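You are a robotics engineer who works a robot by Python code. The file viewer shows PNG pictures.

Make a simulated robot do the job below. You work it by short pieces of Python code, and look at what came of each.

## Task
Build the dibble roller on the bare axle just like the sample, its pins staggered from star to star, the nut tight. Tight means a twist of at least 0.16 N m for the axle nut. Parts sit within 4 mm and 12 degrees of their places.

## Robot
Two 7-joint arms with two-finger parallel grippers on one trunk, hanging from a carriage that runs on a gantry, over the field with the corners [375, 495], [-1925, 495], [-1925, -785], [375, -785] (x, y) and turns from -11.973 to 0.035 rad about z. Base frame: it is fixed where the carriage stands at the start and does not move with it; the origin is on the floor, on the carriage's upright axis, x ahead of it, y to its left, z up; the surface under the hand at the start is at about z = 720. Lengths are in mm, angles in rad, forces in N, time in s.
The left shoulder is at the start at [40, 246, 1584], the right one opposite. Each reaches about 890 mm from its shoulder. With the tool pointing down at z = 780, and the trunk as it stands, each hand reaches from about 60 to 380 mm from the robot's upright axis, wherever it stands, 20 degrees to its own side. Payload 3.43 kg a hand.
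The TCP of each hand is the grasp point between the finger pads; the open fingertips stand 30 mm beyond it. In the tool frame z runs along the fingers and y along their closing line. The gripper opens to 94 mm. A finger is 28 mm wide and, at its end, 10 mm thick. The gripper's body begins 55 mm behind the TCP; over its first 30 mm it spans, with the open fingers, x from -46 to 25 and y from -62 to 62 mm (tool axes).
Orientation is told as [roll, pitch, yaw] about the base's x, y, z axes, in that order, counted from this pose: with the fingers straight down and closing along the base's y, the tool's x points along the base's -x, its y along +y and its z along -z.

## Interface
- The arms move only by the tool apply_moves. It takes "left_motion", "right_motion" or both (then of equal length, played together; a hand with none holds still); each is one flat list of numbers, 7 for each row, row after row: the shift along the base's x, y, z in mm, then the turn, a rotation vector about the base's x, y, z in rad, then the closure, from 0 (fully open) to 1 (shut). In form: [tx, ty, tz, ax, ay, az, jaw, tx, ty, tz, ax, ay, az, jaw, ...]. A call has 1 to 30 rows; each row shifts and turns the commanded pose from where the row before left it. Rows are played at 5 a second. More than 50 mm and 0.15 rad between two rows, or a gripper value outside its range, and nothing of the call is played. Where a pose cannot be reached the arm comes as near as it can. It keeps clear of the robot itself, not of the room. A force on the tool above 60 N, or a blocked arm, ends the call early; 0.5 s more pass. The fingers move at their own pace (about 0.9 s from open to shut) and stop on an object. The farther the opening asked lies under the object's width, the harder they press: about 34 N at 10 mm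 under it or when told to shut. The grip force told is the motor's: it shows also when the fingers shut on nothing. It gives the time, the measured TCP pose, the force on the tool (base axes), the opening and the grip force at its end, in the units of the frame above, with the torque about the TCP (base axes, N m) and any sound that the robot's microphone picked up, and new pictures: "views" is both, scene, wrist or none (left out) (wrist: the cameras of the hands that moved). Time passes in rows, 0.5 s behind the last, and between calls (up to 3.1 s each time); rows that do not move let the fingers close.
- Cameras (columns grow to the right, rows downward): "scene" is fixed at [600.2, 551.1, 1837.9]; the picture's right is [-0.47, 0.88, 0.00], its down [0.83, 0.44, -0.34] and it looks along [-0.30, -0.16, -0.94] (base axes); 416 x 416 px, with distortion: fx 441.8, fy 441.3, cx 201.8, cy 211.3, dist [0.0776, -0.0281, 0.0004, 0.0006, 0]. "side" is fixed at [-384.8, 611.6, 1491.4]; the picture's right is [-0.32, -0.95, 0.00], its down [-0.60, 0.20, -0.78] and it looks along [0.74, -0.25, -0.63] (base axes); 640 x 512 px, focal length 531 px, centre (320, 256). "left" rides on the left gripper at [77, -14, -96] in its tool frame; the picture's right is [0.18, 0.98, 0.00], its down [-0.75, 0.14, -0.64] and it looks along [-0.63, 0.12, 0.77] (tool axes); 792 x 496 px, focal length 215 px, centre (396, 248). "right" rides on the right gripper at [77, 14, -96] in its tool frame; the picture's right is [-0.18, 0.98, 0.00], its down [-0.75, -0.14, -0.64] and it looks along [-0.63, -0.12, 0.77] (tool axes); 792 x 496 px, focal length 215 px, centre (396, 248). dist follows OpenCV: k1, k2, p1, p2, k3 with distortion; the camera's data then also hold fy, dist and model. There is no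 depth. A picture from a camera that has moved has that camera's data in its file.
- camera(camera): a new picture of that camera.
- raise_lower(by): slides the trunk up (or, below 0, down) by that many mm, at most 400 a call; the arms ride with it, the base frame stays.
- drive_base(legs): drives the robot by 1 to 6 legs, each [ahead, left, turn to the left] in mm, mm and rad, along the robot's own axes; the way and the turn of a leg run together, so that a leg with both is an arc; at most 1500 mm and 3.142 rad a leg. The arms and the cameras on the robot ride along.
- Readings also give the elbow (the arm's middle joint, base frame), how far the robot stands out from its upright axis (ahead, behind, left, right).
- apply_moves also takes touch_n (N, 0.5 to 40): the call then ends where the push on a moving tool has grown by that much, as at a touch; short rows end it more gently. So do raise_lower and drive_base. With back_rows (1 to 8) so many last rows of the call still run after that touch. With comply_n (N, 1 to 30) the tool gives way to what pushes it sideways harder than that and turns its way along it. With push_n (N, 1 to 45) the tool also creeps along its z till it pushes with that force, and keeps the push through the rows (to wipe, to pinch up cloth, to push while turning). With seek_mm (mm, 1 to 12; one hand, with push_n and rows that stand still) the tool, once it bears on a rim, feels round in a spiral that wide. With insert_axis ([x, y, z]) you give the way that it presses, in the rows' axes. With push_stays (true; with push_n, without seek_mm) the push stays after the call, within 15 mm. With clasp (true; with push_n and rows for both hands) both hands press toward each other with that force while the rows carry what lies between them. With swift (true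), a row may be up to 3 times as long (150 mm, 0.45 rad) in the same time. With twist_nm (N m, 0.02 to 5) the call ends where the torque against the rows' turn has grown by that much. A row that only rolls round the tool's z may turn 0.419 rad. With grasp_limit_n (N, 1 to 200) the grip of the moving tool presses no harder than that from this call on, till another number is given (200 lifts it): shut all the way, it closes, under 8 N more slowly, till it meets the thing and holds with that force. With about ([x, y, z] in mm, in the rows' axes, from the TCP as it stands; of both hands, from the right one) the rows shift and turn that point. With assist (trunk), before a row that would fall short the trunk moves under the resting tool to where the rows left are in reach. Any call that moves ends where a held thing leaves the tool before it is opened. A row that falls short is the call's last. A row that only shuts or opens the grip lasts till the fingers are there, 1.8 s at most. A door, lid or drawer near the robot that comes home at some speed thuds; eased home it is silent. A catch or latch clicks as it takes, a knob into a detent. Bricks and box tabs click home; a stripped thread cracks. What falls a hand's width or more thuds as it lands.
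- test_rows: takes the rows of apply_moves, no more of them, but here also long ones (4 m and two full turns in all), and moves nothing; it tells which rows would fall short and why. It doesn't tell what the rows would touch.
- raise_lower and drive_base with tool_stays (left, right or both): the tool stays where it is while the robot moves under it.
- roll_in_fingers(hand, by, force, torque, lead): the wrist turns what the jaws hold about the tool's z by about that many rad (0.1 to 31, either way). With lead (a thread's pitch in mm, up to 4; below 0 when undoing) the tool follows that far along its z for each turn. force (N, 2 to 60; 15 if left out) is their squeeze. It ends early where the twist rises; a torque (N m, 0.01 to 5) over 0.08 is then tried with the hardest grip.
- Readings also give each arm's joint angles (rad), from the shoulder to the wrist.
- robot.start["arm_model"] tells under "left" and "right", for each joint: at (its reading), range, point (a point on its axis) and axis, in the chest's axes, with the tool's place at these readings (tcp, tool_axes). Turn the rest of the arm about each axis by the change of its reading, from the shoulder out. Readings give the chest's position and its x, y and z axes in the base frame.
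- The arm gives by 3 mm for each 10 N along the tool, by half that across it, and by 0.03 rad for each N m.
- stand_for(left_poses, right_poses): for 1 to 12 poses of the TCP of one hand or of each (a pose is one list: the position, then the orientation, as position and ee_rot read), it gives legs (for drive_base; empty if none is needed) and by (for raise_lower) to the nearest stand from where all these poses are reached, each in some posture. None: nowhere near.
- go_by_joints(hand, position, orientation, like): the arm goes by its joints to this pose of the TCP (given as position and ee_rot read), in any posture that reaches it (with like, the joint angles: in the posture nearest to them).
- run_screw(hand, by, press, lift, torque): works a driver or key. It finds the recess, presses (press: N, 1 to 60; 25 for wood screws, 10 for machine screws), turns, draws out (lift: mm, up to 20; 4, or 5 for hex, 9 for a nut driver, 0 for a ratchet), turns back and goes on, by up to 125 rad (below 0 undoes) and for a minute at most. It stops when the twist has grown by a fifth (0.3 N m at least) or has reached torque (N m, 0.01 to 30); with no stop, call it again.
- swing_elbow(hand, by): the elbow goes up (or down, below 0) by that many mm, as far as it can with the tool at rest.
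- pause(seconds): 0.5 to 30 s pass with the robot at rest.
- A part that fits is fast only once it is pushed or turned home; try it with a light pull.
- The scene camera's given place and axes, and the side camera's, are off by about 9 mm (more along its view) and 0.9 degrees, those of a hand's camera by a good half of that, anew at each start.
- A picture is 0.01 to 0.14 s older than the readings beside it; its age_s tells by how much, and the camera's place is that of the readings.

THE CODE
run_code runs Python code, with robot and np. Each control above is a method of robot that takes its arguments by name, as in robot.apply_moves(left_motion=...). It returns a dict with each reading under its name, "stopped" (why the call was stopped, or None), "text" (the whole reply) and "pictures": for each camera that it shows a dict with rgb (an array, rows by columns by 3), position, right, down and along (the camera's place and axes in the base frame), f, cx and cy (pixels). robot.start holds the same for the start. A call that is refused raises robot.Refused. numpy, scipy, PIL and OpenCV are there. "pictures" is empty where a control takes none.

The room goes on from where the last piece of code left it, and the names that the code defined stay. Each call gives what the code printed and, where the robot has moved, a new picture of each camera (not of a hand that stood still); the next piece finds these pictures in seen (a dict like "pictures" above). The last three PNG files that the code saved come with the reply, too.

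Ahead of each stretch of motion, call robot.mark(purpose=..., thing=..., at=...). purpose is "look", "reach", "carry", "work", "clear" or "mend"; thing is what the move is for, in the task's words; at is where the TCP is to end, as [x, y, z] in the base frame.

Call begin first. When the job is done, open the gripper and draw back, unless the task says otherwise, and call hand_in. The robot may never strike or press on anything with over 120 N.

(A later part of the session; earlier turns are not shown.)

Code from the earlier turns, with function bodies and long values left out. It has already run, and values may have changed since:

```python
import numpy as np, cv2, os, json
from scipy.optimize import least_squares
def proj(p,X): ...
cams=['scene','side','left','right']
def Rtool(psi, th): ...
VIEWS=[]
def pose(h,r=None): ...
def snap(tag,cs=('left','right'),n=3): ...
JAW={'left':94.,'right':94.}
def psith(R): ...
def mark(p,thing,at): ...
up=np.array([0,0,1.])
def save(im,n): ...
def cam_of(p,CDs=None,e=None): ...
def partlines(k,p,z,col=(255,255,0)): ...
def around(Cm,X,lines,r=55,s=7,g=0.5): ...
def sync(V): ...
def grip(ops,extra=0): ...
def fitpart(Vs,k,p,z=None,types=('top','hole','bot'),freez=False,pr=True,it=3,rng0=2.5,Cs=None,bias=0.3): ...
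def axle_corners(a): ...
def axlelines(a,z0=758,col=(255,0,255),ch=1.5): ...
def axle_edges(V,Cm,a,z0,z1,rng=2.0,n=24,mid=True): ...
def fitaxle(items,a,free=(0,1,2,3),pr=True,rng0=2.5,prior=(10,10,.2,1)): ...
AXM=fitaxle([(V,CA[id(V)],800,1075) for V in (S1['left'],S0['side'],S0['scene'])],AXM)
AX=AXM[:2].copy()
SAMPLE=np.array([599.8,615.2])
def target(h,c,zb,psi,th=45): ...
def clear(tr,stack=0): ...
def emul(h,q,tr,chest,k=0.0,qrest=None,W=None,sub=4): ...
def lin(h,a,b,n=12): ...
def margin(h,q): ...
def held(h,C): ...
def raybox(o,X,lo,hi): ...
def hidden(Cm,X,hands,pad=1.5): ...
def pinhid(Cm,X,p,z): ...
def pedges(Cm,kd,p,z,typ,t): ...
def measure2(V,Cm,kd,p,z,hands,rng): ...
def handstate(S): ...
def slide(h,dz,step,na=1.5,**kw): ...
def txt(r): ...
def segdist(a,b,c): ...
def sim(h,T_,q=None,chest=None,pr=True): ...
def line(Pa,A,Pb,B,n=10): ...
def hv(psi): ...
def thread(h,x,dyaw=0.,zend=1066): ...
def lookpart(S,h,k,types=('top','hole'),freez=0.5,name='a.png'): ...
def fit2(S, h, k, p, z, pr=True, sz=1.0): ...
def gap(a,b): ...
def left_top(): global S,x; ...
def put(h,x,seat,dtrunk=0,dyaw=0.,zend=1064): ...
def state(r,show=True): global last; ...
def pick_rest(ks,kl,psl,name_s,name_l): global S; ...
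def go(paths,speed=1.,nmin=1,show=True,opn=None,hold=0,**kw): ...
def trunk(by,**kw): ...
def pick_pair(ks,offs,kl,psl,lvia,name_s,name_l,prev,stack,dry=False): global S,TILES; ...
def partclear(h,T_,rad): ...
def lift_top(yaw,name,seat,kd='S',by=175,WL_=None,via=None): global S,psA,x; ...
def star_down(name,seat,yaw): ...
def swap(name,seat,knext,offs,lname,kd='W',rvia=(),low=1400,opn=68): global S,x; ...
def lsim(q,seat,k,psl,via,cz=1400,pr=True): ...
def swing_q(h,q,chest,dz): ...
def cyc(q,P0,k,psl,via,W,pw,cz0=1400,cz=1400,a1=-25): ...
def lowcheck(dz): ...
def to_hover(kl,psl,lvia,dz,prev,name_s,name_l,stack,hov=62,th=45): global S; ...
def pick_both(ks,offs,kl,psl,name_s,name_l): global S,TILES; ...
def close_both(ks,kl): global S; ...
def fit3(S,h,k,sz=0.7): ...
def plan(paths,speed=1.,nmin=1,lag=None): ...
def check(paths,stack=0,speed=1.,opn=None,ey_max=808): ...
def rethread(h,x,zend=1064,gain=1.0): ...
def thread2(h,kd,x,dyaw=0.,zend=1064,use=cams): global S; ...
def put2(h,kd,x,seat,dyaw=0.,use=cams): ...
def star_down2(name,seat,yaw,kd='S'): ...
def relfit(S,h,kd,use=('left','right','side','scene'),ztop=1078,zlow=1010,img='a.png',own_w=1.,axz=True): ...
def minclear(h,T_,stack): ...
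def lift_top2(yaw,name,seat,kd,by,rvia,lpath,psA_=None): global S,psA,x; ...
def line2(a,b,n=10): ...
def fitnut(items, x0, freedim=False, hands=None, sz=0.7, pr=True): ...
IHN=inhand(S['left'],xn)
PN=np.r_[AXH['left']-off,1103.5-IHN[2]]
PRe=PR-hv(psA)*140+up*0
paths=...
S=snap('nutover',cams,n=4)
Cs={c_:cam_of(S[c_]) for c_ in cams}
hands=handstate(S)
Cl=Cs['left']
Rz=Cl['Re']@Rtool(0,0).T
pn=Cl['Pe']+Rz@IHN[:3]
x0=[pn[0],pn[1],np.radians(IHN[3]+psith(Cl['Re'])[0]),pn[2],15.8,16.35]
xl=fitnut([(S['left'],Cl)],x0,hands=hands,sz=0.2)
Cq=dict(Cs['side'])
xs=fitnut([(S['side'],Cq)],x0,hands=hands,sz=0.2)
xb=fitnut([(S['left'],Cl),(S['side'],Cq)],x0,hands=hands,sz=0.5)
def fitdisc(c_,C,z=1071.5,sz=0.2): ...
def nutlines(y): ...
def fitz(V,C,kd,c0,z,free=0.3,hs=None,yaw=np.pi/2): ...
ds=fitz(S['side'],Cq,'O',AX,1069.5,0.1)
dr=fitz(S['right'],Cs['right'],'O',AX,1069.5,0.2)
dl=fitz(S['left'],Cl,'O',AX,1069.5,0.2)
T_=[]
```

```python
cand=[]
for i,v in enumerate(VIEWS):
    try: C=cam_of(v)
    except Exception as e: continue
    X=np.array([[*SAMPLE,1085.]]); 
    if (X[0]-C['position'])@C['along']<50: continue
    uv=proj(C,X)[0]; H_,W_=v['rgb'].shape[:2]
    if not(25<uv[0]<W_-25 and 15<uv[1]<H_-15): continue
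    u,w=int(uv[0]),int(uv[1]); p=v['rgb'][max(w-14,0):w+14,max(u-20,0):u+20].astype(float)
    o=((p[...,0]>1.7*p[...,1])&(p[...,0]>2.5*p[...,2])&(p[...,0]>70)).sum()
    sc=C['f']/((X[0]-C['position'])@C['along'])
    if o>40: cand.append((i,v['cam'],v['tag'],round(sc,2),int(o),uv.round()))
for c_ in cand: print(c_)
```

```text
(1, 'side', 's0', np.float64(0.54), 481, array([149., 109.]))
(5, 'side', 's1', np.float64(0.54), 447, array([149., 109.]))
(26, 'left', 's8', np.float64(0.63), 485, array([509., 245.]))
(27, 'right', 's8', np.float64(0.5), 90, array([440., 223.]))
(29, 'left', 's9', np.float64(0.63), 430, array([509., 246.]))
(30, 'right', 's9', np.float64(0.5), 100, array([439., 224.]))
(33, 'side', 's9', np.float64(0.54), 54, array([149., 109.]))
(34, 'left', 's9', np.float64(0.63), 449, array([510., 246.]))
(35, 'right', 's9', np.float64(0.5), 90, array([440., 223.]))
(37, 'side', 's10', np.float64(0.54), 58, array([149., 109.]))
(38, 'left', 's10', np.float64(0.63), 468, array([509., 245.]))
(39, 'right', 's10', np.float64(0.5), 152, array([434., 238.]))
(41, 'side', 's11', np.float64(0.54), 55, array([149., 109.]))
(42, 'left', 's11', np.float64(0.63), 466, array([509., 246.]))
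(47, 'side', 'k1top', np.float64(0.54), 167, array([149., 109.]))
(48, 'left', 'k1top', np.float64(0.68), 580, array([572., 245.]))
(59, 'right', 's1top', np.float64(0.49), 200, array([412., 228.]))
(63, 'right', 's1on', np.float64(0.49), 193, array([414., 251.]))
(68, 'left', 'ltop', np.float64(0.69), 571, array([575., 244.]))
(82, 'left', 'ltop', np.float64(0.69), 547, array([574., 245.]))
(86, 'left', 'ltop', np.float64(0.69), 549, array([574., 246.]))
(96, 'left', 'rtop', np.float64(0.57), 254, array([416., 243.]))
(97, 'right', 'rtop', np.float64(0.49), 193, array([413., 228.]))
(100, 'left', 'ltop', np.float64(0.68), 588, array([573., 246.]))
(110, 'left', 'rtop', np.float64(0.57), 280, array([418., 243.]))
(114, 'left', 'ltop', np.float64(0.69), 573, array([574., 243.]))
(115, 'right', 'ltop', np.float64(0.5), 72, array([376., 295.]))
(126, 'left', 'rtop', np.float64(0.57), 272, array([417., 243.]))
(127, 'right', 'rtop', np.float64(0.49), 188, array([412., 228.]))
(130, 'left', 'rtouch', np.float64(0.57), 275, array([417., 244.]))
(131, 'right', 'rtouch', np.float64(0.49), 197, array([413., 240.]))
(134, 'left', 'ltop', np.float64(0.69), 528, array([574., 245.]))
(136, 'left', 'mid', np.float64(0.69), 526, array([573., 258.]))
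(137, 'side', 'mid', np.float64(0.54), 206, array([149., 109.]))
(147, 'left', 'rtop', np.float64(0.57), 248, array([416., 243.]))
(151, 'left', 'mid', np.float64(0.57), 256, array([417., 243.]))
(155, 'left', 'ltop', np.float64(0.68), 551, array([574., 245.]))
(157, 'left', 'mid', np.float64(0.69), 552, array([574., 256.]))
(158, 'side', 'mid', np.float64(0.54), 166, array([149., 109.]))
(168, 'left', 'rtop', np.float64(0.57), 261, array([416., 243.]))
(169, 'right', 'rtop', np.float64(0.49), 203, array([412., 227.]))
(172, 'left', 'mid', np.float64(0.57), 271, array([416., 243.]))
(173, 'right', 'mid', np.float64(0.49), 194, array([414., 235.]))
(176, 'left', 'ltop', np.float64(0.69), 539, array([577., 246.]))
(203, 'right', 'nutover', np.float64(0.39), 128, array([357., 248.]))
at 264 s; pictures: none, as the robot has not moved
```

```python
T_=[]
for i in (1,38,48,68,96,59,127,203):
    v=VIEWS[i]; C=cam_of(v)
    y=fitz(v,C,'O',SAMPLE,1070.5,0.5,hs={},yaw=np.pi/2) if False else None
    yy=np.r_[SAMPLE,np.pi/2,1070.5]
    for it in range(4):
        M=[m for m in measure2(v,C,'O',yy[:3],yy[3],hands,(3,2,1.5,1.3)[it]) if m[0]!='hole']
        def f(q,raw=False):
            r=[((proj(C,pedges(C,'O',q[:3],q[3],typ,t)[0])-m)*nn).sum(1) for typ,t,m,nn in M]
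            if raw: return r
            return np.r_[np.concatenate(r)/0.3,(q-np.r_[SAMPLE,np.pi/2,1070.5])/[.3,.3,.05,5]]
        if not M: break
        yy=least_squares(f,yy,loss='soft_l1',x_scale='jac').x
    print(i,v['cam'],yy.round(1),C['position'].round(),[(m[0],len(e),round(float(e.mean()),2),round(float(e.std()),2)) for m,e in zip(M,f(yy,True))] if M else None)
    T_.append(cv2.resize(around(C,np.r_[SAMPLE,1078],partlines('O',yy[:3],yy[3])[:2]+[(l,(0,255,255)) for l in nutlines([yy[0],yy[1],0,yy[3]+12,16,16.35])[:2]],r=30,s=10,g=0.7),(400,400),interpolation=cv2.INTER_AREA))
save(np.vstack([np.hstack(T_[:4]),np.hstack(T_[4:])]),'a.png')
```

```text
1 side [ 599.8  614.4    1.6 1072.7] [-382.  613. 1493.] [('top', 37, 0.04, 0.39), ('bot', 16, -0.04, 0.26), ('sil', 8, -0.06, 0.25)]
38 left [ 600.   614.1    1.6 1071.8] [ 222.  663. 1144.] [('top', 8, 0.36, 0.1), ('bot', 18, 0.11, 0.15), ('sil', 8, -0.02, 0.42)]
48 left [ 600.2  613.9    1.6 1071.1] [ 214.  503. 1154.] [('top', 32, 0.02, 0.5), ('bot', 17, 0.06, 0.16), ('sil', 8, -0.12, 0.57)]
68 left [ 600.6  613.9    1.6 1071.4] [ 215.  502. 1154.] [('top', 6, 0.26, 0.12), ('bot', 17, 0.08, 0.15), ('sil', 8, -0.14, 0.54)]
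96 left [ 599.9  614.9    1.6 1071.5] [ 222.  603. 1136.] [('top', 15, 0.4, 0.47), ('bot', 19, 0.19, 0.29), ('sil', 8, 0.02, 0.26)]
59 right [ 599.8  615.2    1.6 1070.5] [ 214.  406. 1168.] None
127 right [ 599.8  615.2    1.6 1070.5] [ 216.  405. 1166.] None
203 right [ 600.8  614.6    1.6 1070.4] [ 183.  234. 1127.] [('top', 10, 0.49, 0.54), ('bot', 12, 0.14, 0.1), ('sil', 6, -0.39, 0.34)]
at 264 s; pictures: a.png
```

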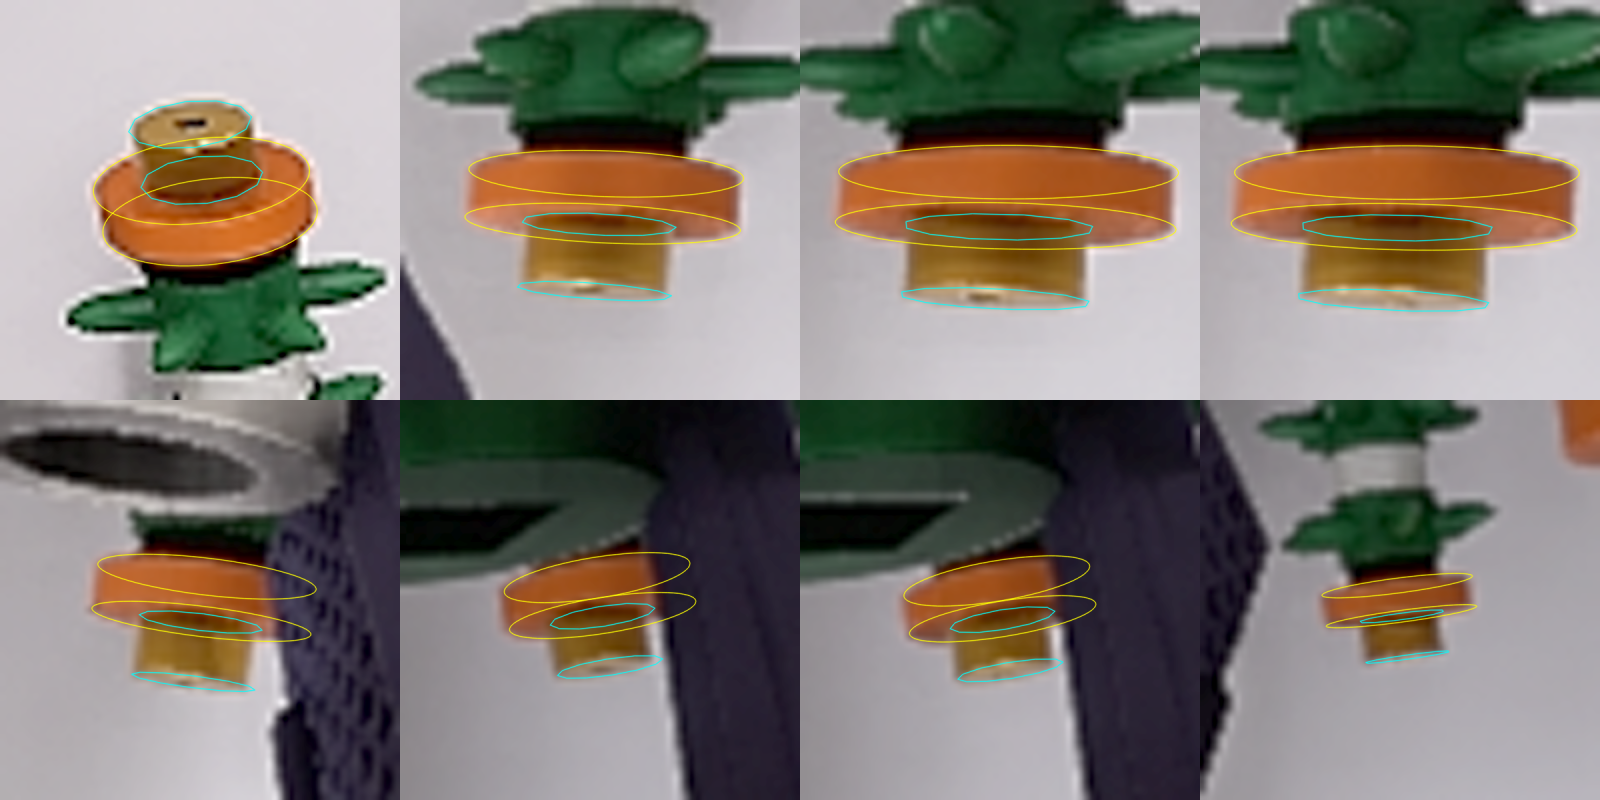

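```python
def unwrap(V,C,c0,rad,z0=745,z1=1105,s=3,half=70):
    d=C['position'][:2]-c0; a0=np.arctan2(d[1],d[0]); A=a0+np.radians(np.linspace(-half,half,130)); Z=np.arange(z1,z0,-1/s)
    AA,ZZ=np.meshgrid(A,Z); X=np.c_[c0[0]+rad*np.cos(AA.ravel()),c0[1]+rad*np.sin(AA.ravel()),ZZ.ravel()]
    uv=proj(C,X).reshape(*AA.shape,2).astype(np.float32)
    return cv2.remap(V['rgb'].astype(np.uint8),uv[...,0],uv[...,1],cv2.INTER_CUBIC)
T_=[]
for V_,c0 in ((S['side'],AX),(VIEWS[1],SAMPLE),(S['right'],AX),(S['right'],SAMPLE),(VIEWS[48],SAMPLE),(VIEWS[38],SAMPLE)):
    im=unwrap(V_,cam_of(V_),np.array(c0),21); im=(255*(im/255.)**0.7).astype(np.uint8).copy()
    zs=[756,768,778]; 
    for k in range(7): zs+=[778+43*k+26]+([778+43*k+43] if k<6 else [])
    for z in zs+[1072,1084]: cv2.line(im,(0,int((1105-z)*3)),(25,int((1105-z)*3)),(255,0,255),1); cv2.line(im,(55,int((1105-z)*3)),(75,int((1105-z)*3)),(255,0,255),1)
    T_.append(im)
save(np.hstack(T_),'a.png')
```

```text
at 264 s; pictures: a.png
```

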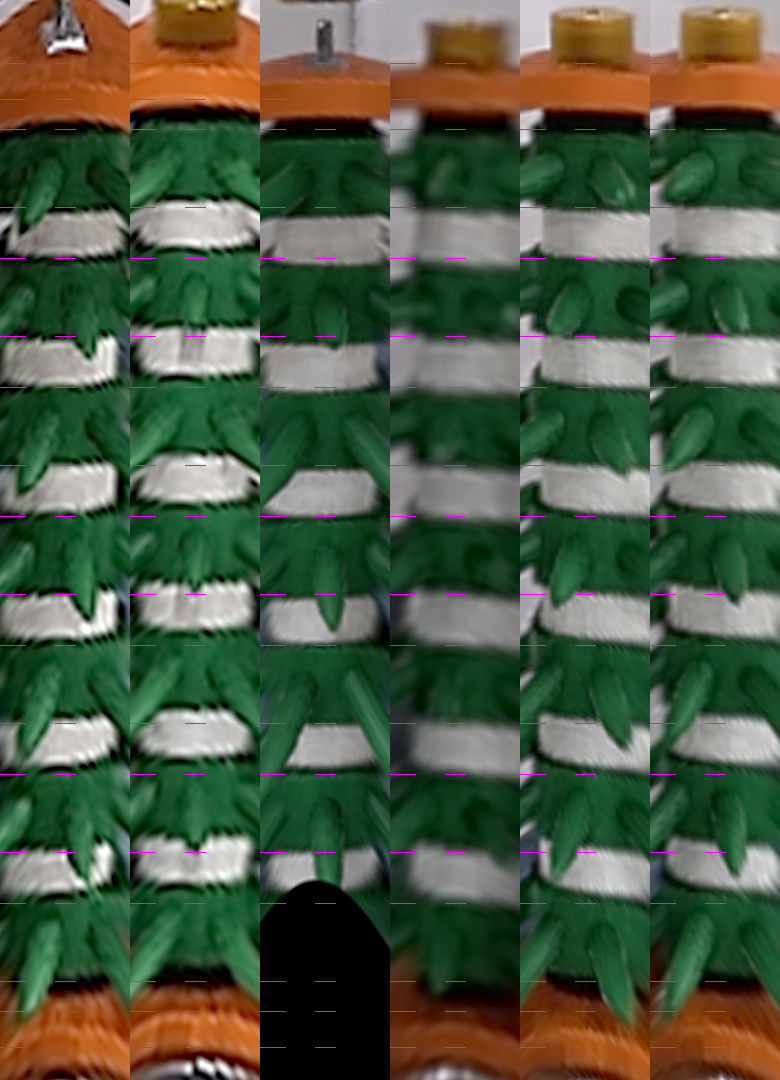

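```python
sync({'left':S['left']})
mark('carry','axle nut',np.r_[PN[:2],1129])
c=float(np.clip(1-JAW['left']/94,0,1))
rows=[[0.25,-0.35,-3,0,0,0,c],[0,0,-2.5,0,0,0,c]]+[[0,0,-1.5,0,0,0,c]]*5
r=state(robot.apply_moves(left_motion=[float(v) for v in np.ravel(rows)],touch_n=3)); txt(r)
print(r['left_ft_torque'] if 'left_ft_torque' in r else [k for k in r])
S=snap('nuton',('left','right','side'),n=4)
Cl=cam_of(S['left']); print(Cl['Pe'],'underside',Cl['Pe'][2]+IHN[2])
T_=[]
for c_ in ('left','right','side'):
    C=cam_of(S[c_]); T_.append(cv2.resize(around(C,np.r_[AX,1095],[],r=32 if c_!='left' else 60,s=10,g=0.7),(520,520),interpolation=cv2.INTER_AREA))
save(np.hstack(T_),'a.png')
```

```text
t=266  l [331.6, 455.0, 1124.6] F[0.5, -0.5, -0.6] op30.5/34 | r [257.4, 325.8, 1114.5] F[-0.3, 0.0, 0.2] op79.7/0 elL 644.6 trunk 1617.2
[0.0, 0.01, 0.01]
[ 332.322  454.359 1124.74 ] underside 1091.033270738791
at 266 s; pictures: scene, left, side, a.png
```

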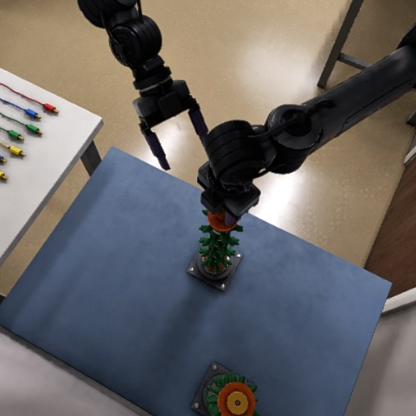

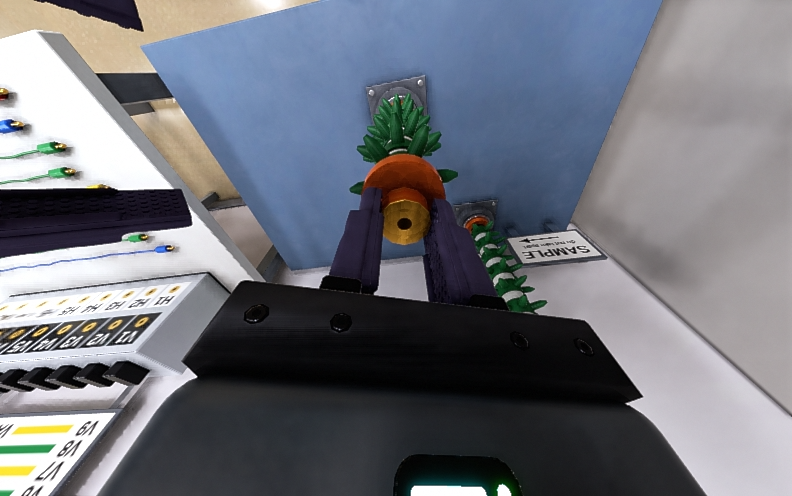

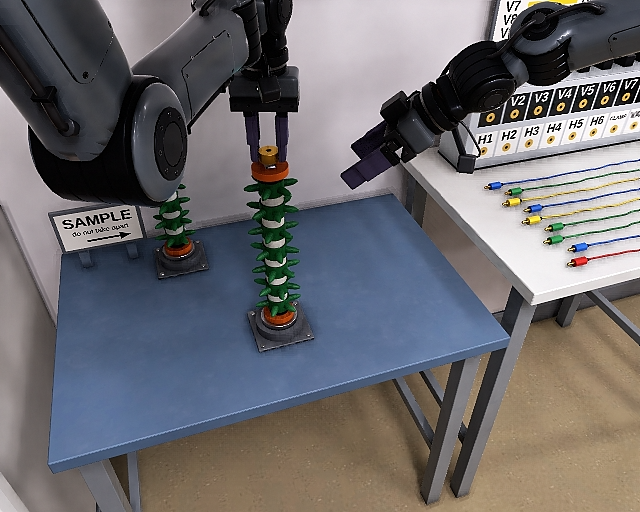

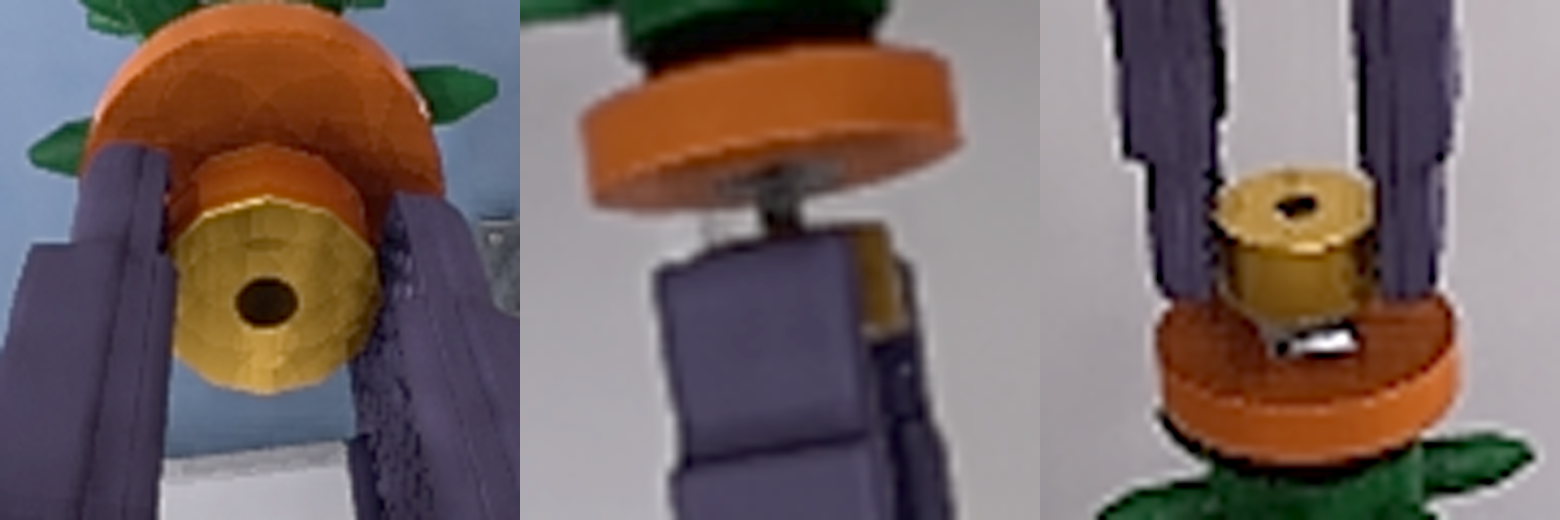

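```python
rows=[[0.5,-0.1,-1.0,0,0,0,c]]+[[0,0,-1.2,0,0,0,c]]*7
r=state(robot.apply_moves(left_motion=[float(v) for v in np.ravel(rows)],touch_n=3)); txt(r)
print(r['left_ft_torque'])
S=snap('nuton2',('left','right','side'),n=4)
Cl=cam_of(S['left']); print(Cl['Pe'],'underside',Cl['Pe'][2]+IHN[2])
def look3(S,name='a.png'):
    T_=[]
    for c_ in ('left','right','side'):
        C=cam_of(S[c_]); T_.append(cv2.resize(around(C,np.r_[AX,1092],[],r=32 if c_!='left' else 60,s=10,g=0.7),(520,520),interpolation=cv2.INTER_AREA))
    save(np.hstack(T_),name)
look3(S)
```

```text
t=267 stopped in row 5 (left hand): the force on the tool changed by as much as was asked; the commanded pose now lies on the row's line, as far along as the tool got l [333.2, 454.3, 1121.4] F[0.0, -0.2, -0.2] op30.2/34 | r [257.4, 325.8, 1114.5] F[0.5, 0.3, 0.0] op79.7/0 elL 642.9 trunk 1617.2
  TEXT: ["stopped in row 5 (left hand): the force on the tool changed by as much as was asked; the commanded pose now lies on the row's line, as far along as the tool got"]
[0.04, -0.01, 0.0]
[ 332.886  454.002 1121.302] underside 1087.5955894303365
at 267 s; pictures: scene, left, side, a.png
```

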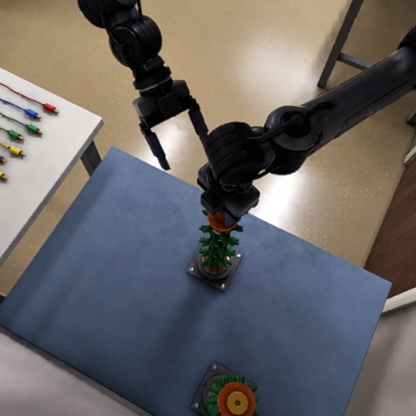

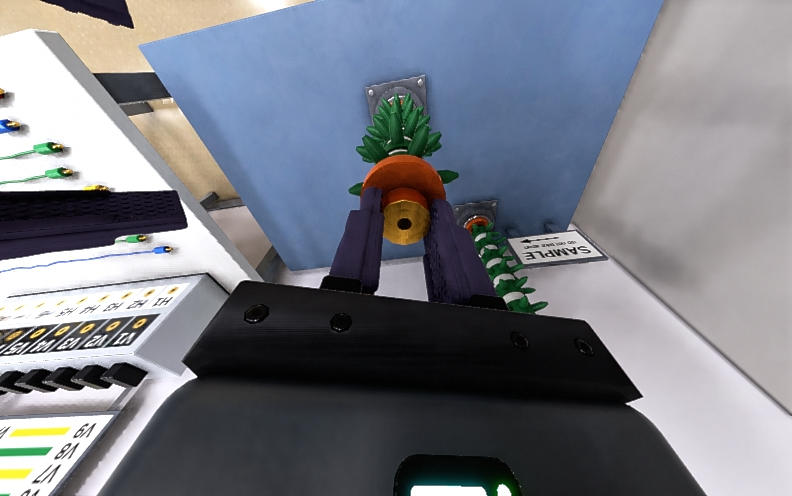

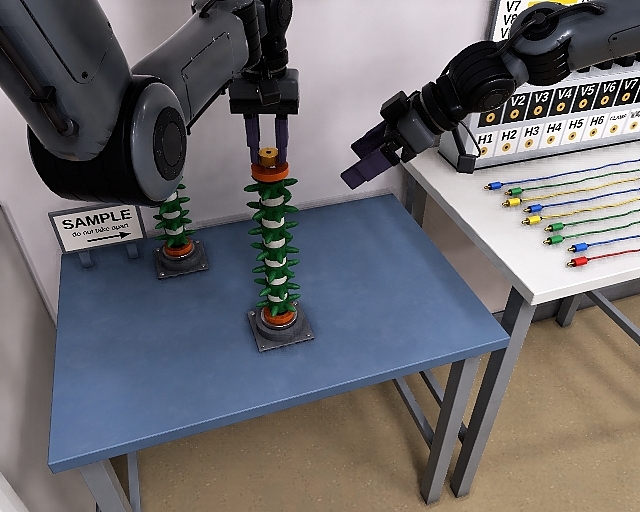

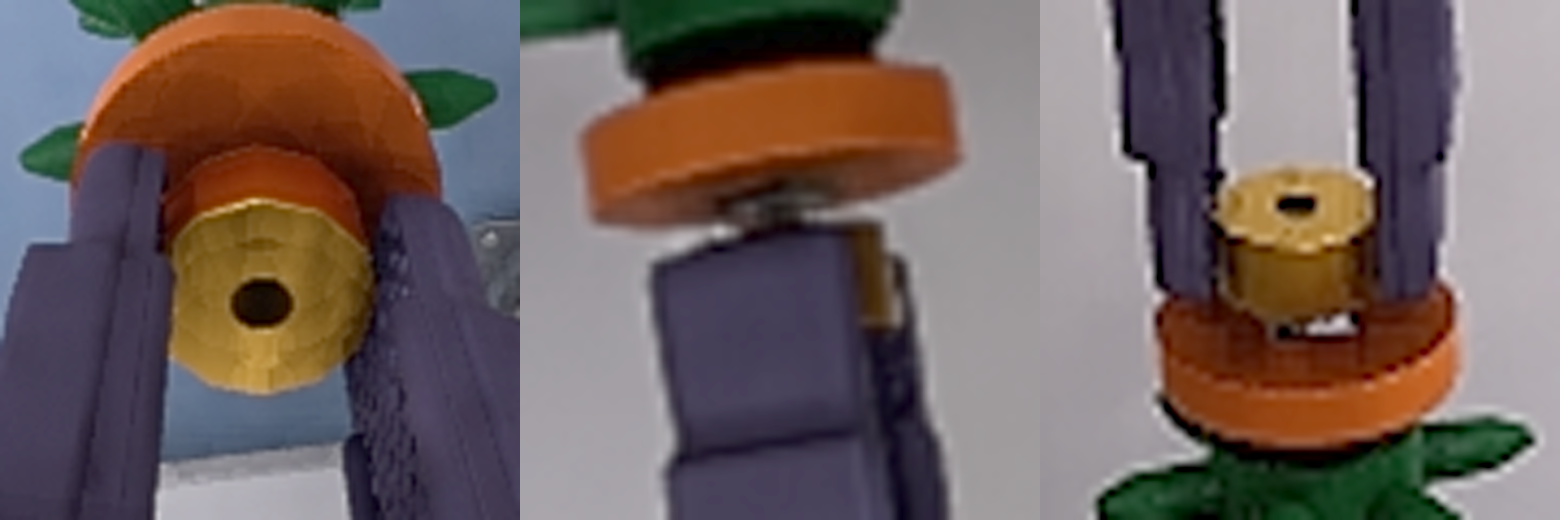

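```python
mark('work','axle nut',[333.0,454.1,1117.5])
r=state(robot.roll_in_fingers(hand='left',by=6.3,force=20,torque=0.24,lead=1.25)); txt(r)
print(r['left_ft_torque'],r['left_joint angles'],psith(pose('left')[1]))
S=snap('nutturn1',('left','right','side'),n=4)
Cl=cam_of(S['left']); print(Cl['Pe'])
look3(S)
Cq=dict(cam_of(S['side'])); Cq['cx']-=0.1; Cq['cy']-=0.2
xb=fitnut([(S['left'],Cl),(S['side'],Cq)],[333.2,454.3,xb[2],1086.5,15.8,16.35],hands=handstate(S),sz=2)
```

```text
t=324  l [333.6, 453.8, 1118.5] F[-0.8, 0.1, -0.3] op47.2/0 | r [257.4, 325.7, 1114.5] F[-0.5, 0.6, -1.0] op79.7/0 elL 646.2 trunk 1617.2
  TEXT: ['fingers rolled: 6.301', 'strokes: 7']
[0.03, -0.01, 0.0] [0.257, -0.141, -0.628, 1.388, 0.358, -1.681, 0.97] (np.float64(39.3617421571124), np.float64(0.11459339250210981))
[ 333.818  454.518 1119.063]
nut [ 333.81  454.39   -0.14 1086.48   15.8    16.34] top:47/0.18/0.24 hole:16/-0.15/0.22 bot:15/0.24/0.16 top:26/-0.01/0.47 hole:14/0.22/0.28 bot:8/-0.13/0.46
at 324 s; pictures: scene, left, side, a.png
```

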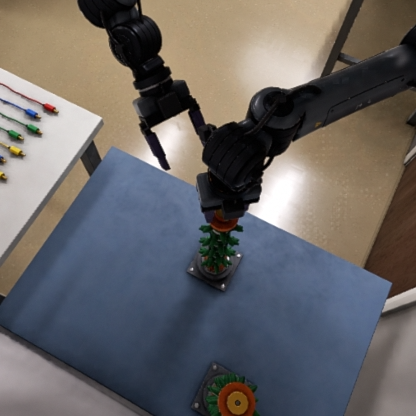

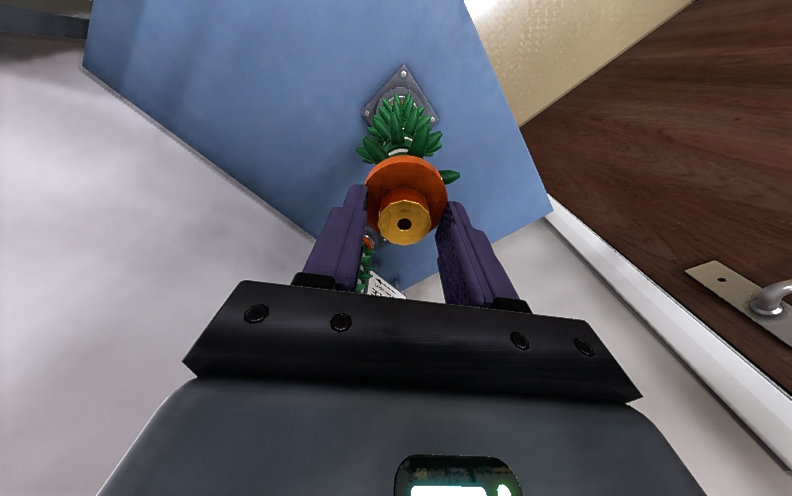

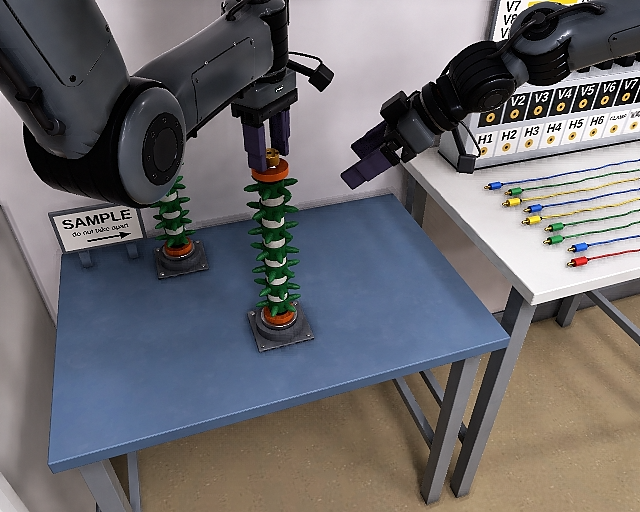

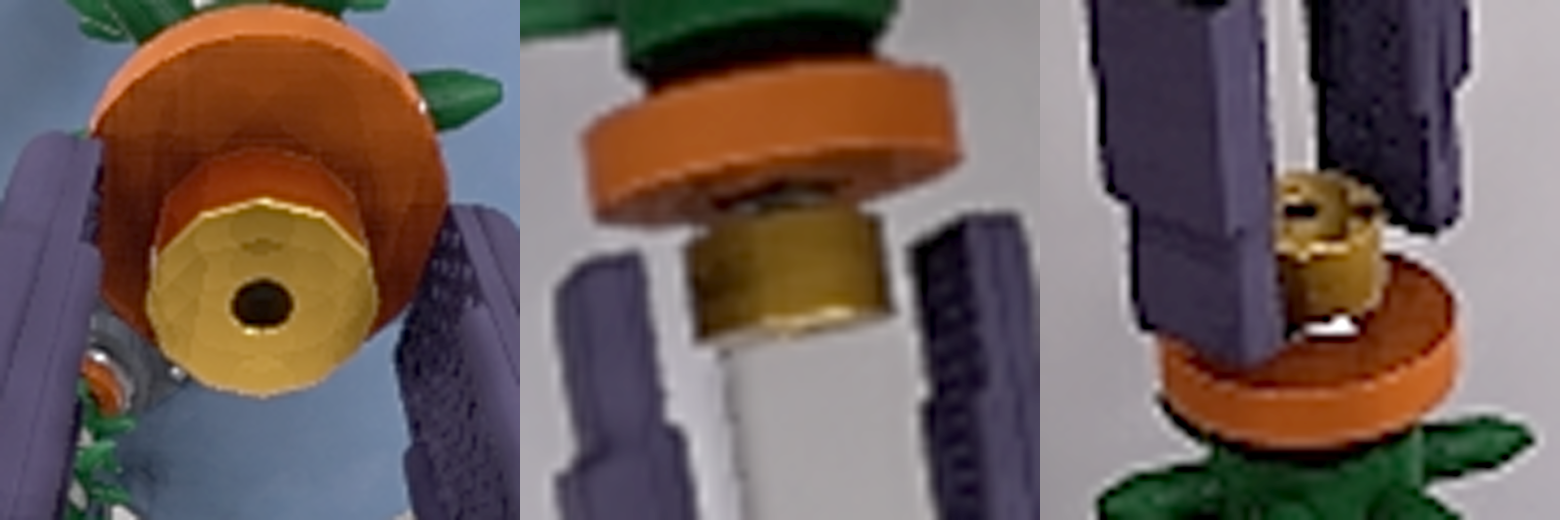

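```python
mark('work','axle nut',[333.4,454.2,1116])
r=state(robot.roll_in_fingers(hand='left',by=20,force=20,torque=0.24,lead=1.25)); txt(r)
print(r['left_ft_torque'],r['left_joint angles'],psith(pose('left')[1]))
S=snap('nutturn2',('left','right','side'),n=4)
Cl=cam_of(S['left']); print(Cl['Pe'])
look3(S)
Cq=dict(cam_of(S['side'])); Cq['cx']-=0.1; Cq['cy']-=0.2
xb=fitnut([(S['left'],Cl),(S['side'],Cq)],[333.6,454.3,xb[2],1084,15.8,16.35],hands=handstate(S),sz=2)
```

```text
t=384  l [332.8, 454.3, 1116.7] F[0.2, 0.2, -0.5] op48.3/0 | r [257.4, 325.7, 1114.5] F[-0.5, -0.4, 0.5] op79.7/0 elL 642.0 trunk 1617.2
  TEXT: ['fingers rolled: 8.378', 'strokes: 8']
[0.01, 0.02, -0.03] [0.241, -0.159, -0.513, 1.388, -0.063, -1.682, 0.216] (np.float64(-21.824535321054412), np.float64(-0.5730042018034477))
[ 333.026  453.726 1116.806]
nut [ 332.49  453.69   -0.26 1084.95   15.8    16.33] top:48/0.24/0.27 hole:16/-0.23/0.17 bot:16/0.22/0.27 top:46/0.06/0.42 hole:16/0.15/0.45 bot:16/0.18/0.39
at 384 s; pictures: scene, left, side, a.png
```

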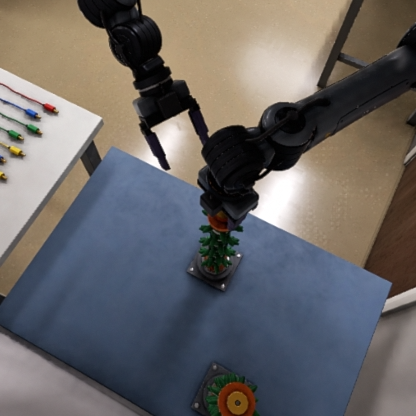

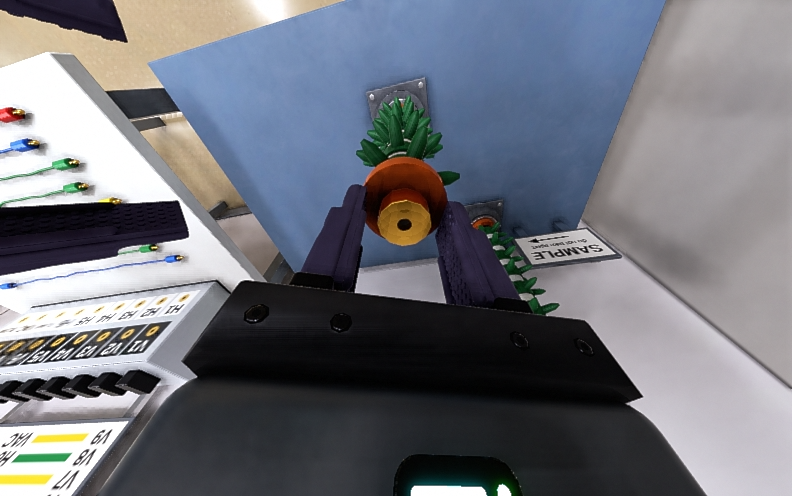

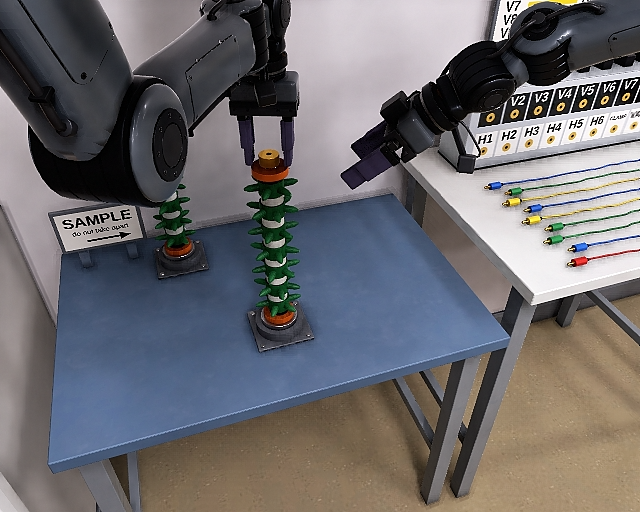

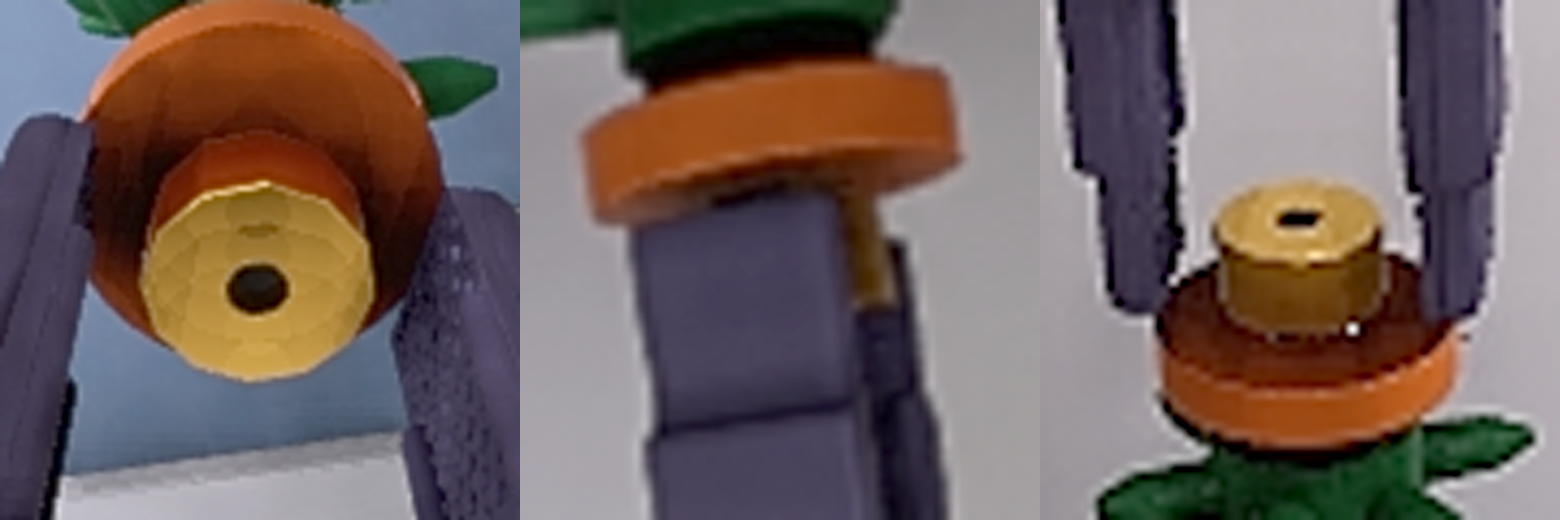

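```python
mark('work','axle nut',[333.0,454.2,1115])
r=state(robot.roll_in_fingers(hand='left',by=12,force=20,torque=0.24,lead=1.25)); txt(r)
print(r['left_ft_torque'],r['left_joint angles'],psith(pose('left')[1]))
S=snap('nutturn3',('left','right','side'),n=4)
Cl=cam_of(S['left']); print(Cl['Pe'])
look3(S)
Cq=dict(cam_of(S['side'])); Cq['cx']-=0.1; Cq['cy']-=0.2
xb=fitnut([(S['left'],Cl),(S['side'],Cq)],[333.2,454.1,xb[2],1083.5,15.8,16.35],hands=handstate(S),sz=2)
```

```text
t=444  l [332.6, 454.1, 1116.2] F[-0.2, -0.2, -0.4] op44.5/0 | r [257.4, 325.7, 1114.5] F[-1.0, 0.3, -0.1] op79.7/0 elL 645.0 trunk 1617.2
  TEXT: ['fingers rolled: 4.712', 'strokes: 8']
[0.03, 0.01, -0.01] [0.248, -0.152, -0.552, 1.381, 0.044, -1.686, 0.312] (np.float64(-12.035093010250456), np.float64(-0.7448570489697341))
[ 333.009  454.427 1116.358]
nut [ 332.79  454.47   -0.13 1083.96   15.8    16.33] top:48/0.22/0.24 hole:16/-0.15/0.20 bot:16/0.22/0.24 top:48/0.08/0.34 hole:16/0.01/0.36 bot:16/0.36/0.20
at 444 s; pictures: scene, left, side, a.png
```

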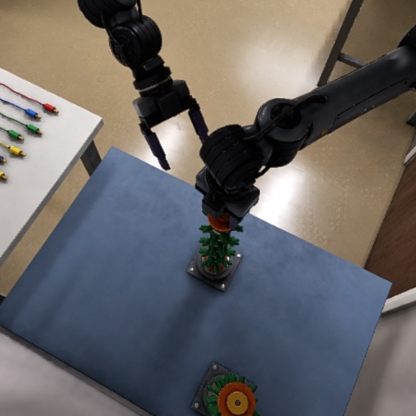

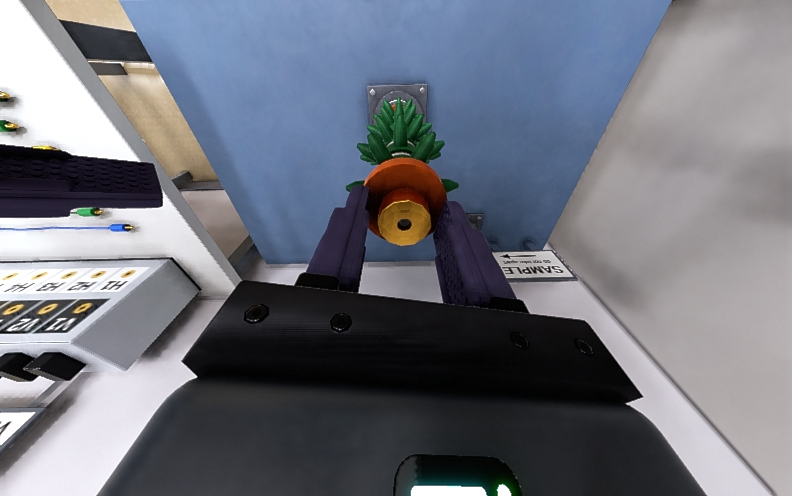

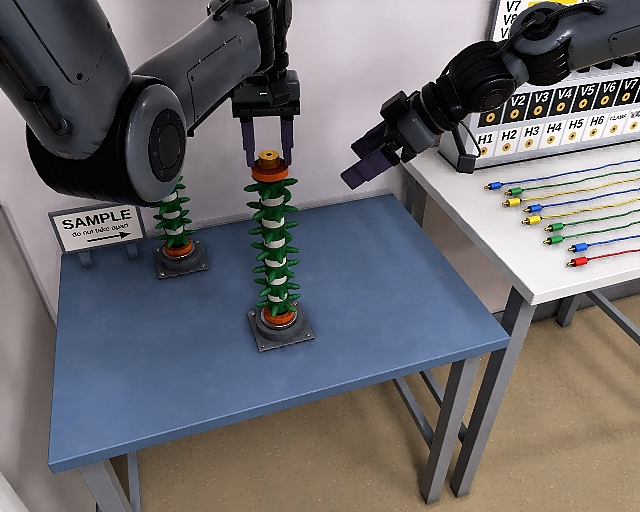

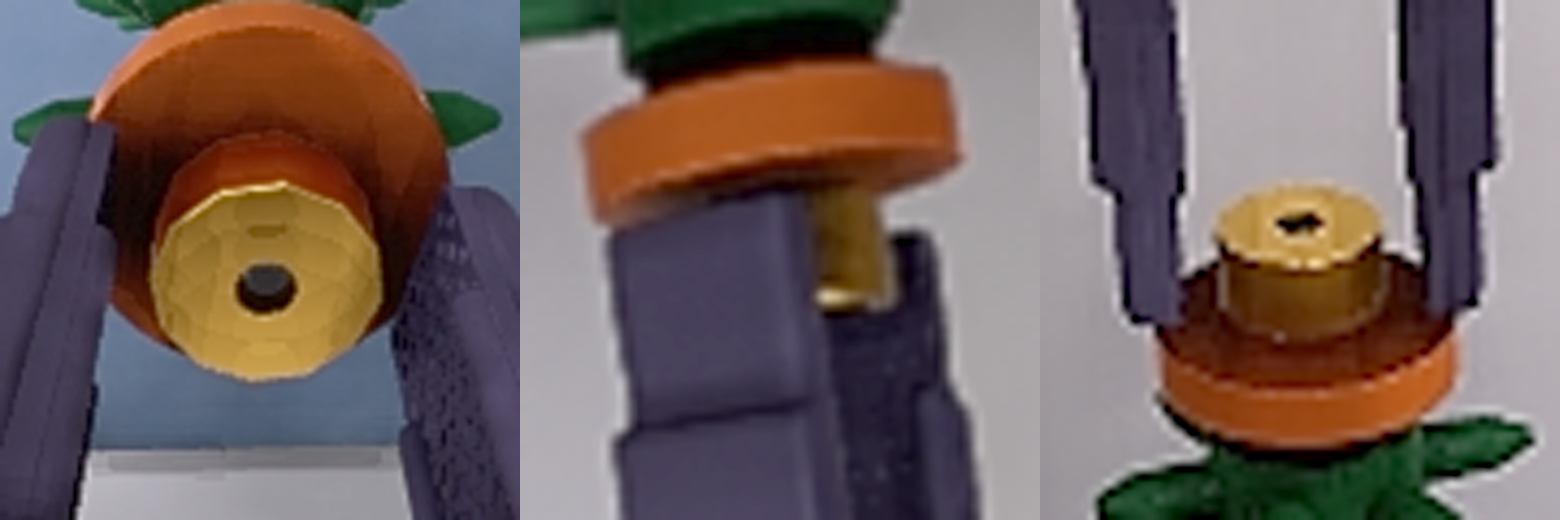

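```python
print(r['text']); print({k:v for k,v in r.items() if k not in('text','pictures')})
```

```text
clock: 443.7
left_position: [332.6, 454.1, 1116.2]
left_ee_rot: [0.004, 0.013, -0.21]
left_ft_force: [-0.2, -0.2, -0.4]
left_mean force: [-0.08, -0.06, 0.1]
left_ft_torque: [0.03, 0.01, -0.01]
left_opening: 44.5
left_finger_force: 0.1
left_joint angles: [0.248, -0.152, -0.552, 1.381, 0.044, -1.686, 0.312]
left_elbow: [31.5, 645.0, 1299.9]
right_position: [257.4, 325.7, 1114.5]
right_ee_rot: [0.007, -0.835, 1.034]
right_ft_force: [-1.0, 0.3, -0.1]
right_mean force: [-0.08, -0.07, -0.01]
right_ft_torque: [-0.02, -0.01, 0.0]
right_opening: 79.7
right_finger_force: 0.1
right_joint angles: [0.169, 0.944, -0.949, 1.89, -0.367, -0.208, 0.637]
right_elbow: [-23.9, -38.9, 1402.5]
trunk travel left (down, up): [-770.0, 11.0]
robot x, y, heading: [-116.5, 464.6, 0.004]
stands out: [508.0, 94.0, 312.0, 588.0]
chest position: [-120.2, 467.2, 1617.2]
chest axes: [[1.0, 0.0, 0.0], [0.0, 1.0, 0.0], [0.0, 0.0, 1.0]]
stops so far: 1
fingers rolled: 4.712
strokes: 8
{'stopped': None, 'clock': 443.7, 'left_position': [332.6, 454.1, 1116.2], 'left_ee_rot': [0.004, 0.013, -0.21], 'left_ft_force': [-0.2, -0.2, -0.4], 'left_mean force': [-0.08, -0.06, 0.1], 'left_ft_torque': [0.03, 0.01, -0.01], 'left_opening': 44.5, 'left_finger_force': 0.1, 'left_joint angles': [0.248, -0.152, -0.552, 1.381, 0.044, -1.686, 0.312], 'left_elbow': [31.5, 645.0, 1299.9], 'right_position': [257.4, 325.7, 1114.5], 'right_ee_rot': [0.007, -0.835, 1.034], 'right_ft_force': [-1.0, 0.3, -0.1], 'right_mean force': [-0.08, -0.07, -0.01], 'right_ft_torque': [-0.02, -0.01, 0.0], 'right_opening': 79.7, 'right_finger_force': 0.1, 'right_joint angles': [0.169, 0.944, -0.949, 1.89, -0.367, -0.208, 0.637], 'right_elbow': [-23.9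, -38.9, 1402.5], 'trunk travel left (down, up)': [-770.0, 11.0], 'robot x, y, heading': [-116.5, 464.6, 0.004], 'stands out': [508.0, 94.0, 312.0, 588.0], 'chest position': [-120.2, 467.2, 1617.2], 'chest axes': [[1.0, 0.0, 0.0], [0.0, 1.0, 0.0], [0.0, 0.0, 1.0]], 'stops so far': 1, 'fingers rolled': 4.712, 'strokes': 8}
at 444 s; pictures: none, as the robot has not moved
```

```python
mark('work','axle nut',[333.0,454.2,1115])
r=state(robot.roll_in_fingers(hand='left',by=12,force=20,torque=0.24,lead=1.25)); txt(r)
print(r['left_ft_torque'],r['left_joint angles'],psith(pose('left')[1]))
S=snap('nutturn4',('left','right','side'),n=4)
Cl=cam_of(S['left']); print(Cl['Pe'])
look3(S)
Cq=dict(cam_of(S['side'])); Cq['cx']-=0.1; Cq['cy']-=0.2
xb=fitnut([(S['left'],Cl),(S['side'],Cq)],[333.2,454.1,xb[2],1083.0,15.8,16.35],hands=handstate(S),sz=2)
```

```text
t=508 the twist at the wrist rose to the torque asked for l [331.5, 454.3, 1114.0] F[0.5, 0.9, 0.1] op46.0/0 | r [257.4, 325.7, 1114.5] F[-0.1, 0.2, 0.4] op79.7/0 elL 649.6 trunk 1617.2
  TEXT: ['fingers rolled: 5.742', 'strokes: 8', 'stopped: the twist at the wrist rose to the torque asked for']
[-0.03, -0.02, 0.0] [0.244, -0.145, -0.579, 1.382, 0.148, -1.669, 0.41] (np.float64(-2.062819950296517), np.float64(-0.057296295177590294))
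[ 332.123  455.014 1114.063]
nut [ 332.23  455.08    0.06 1083.06   15.8    16.35] top:48/-0.01/0.18 hole:16/-0.33/0.24 bot:12/0.27/0.35 top:48/0.14/0.48 hole:14/0.21/0.40 bot:13/0.07/0.65
at 508 s; pictures: scene, left, side, a.png
```

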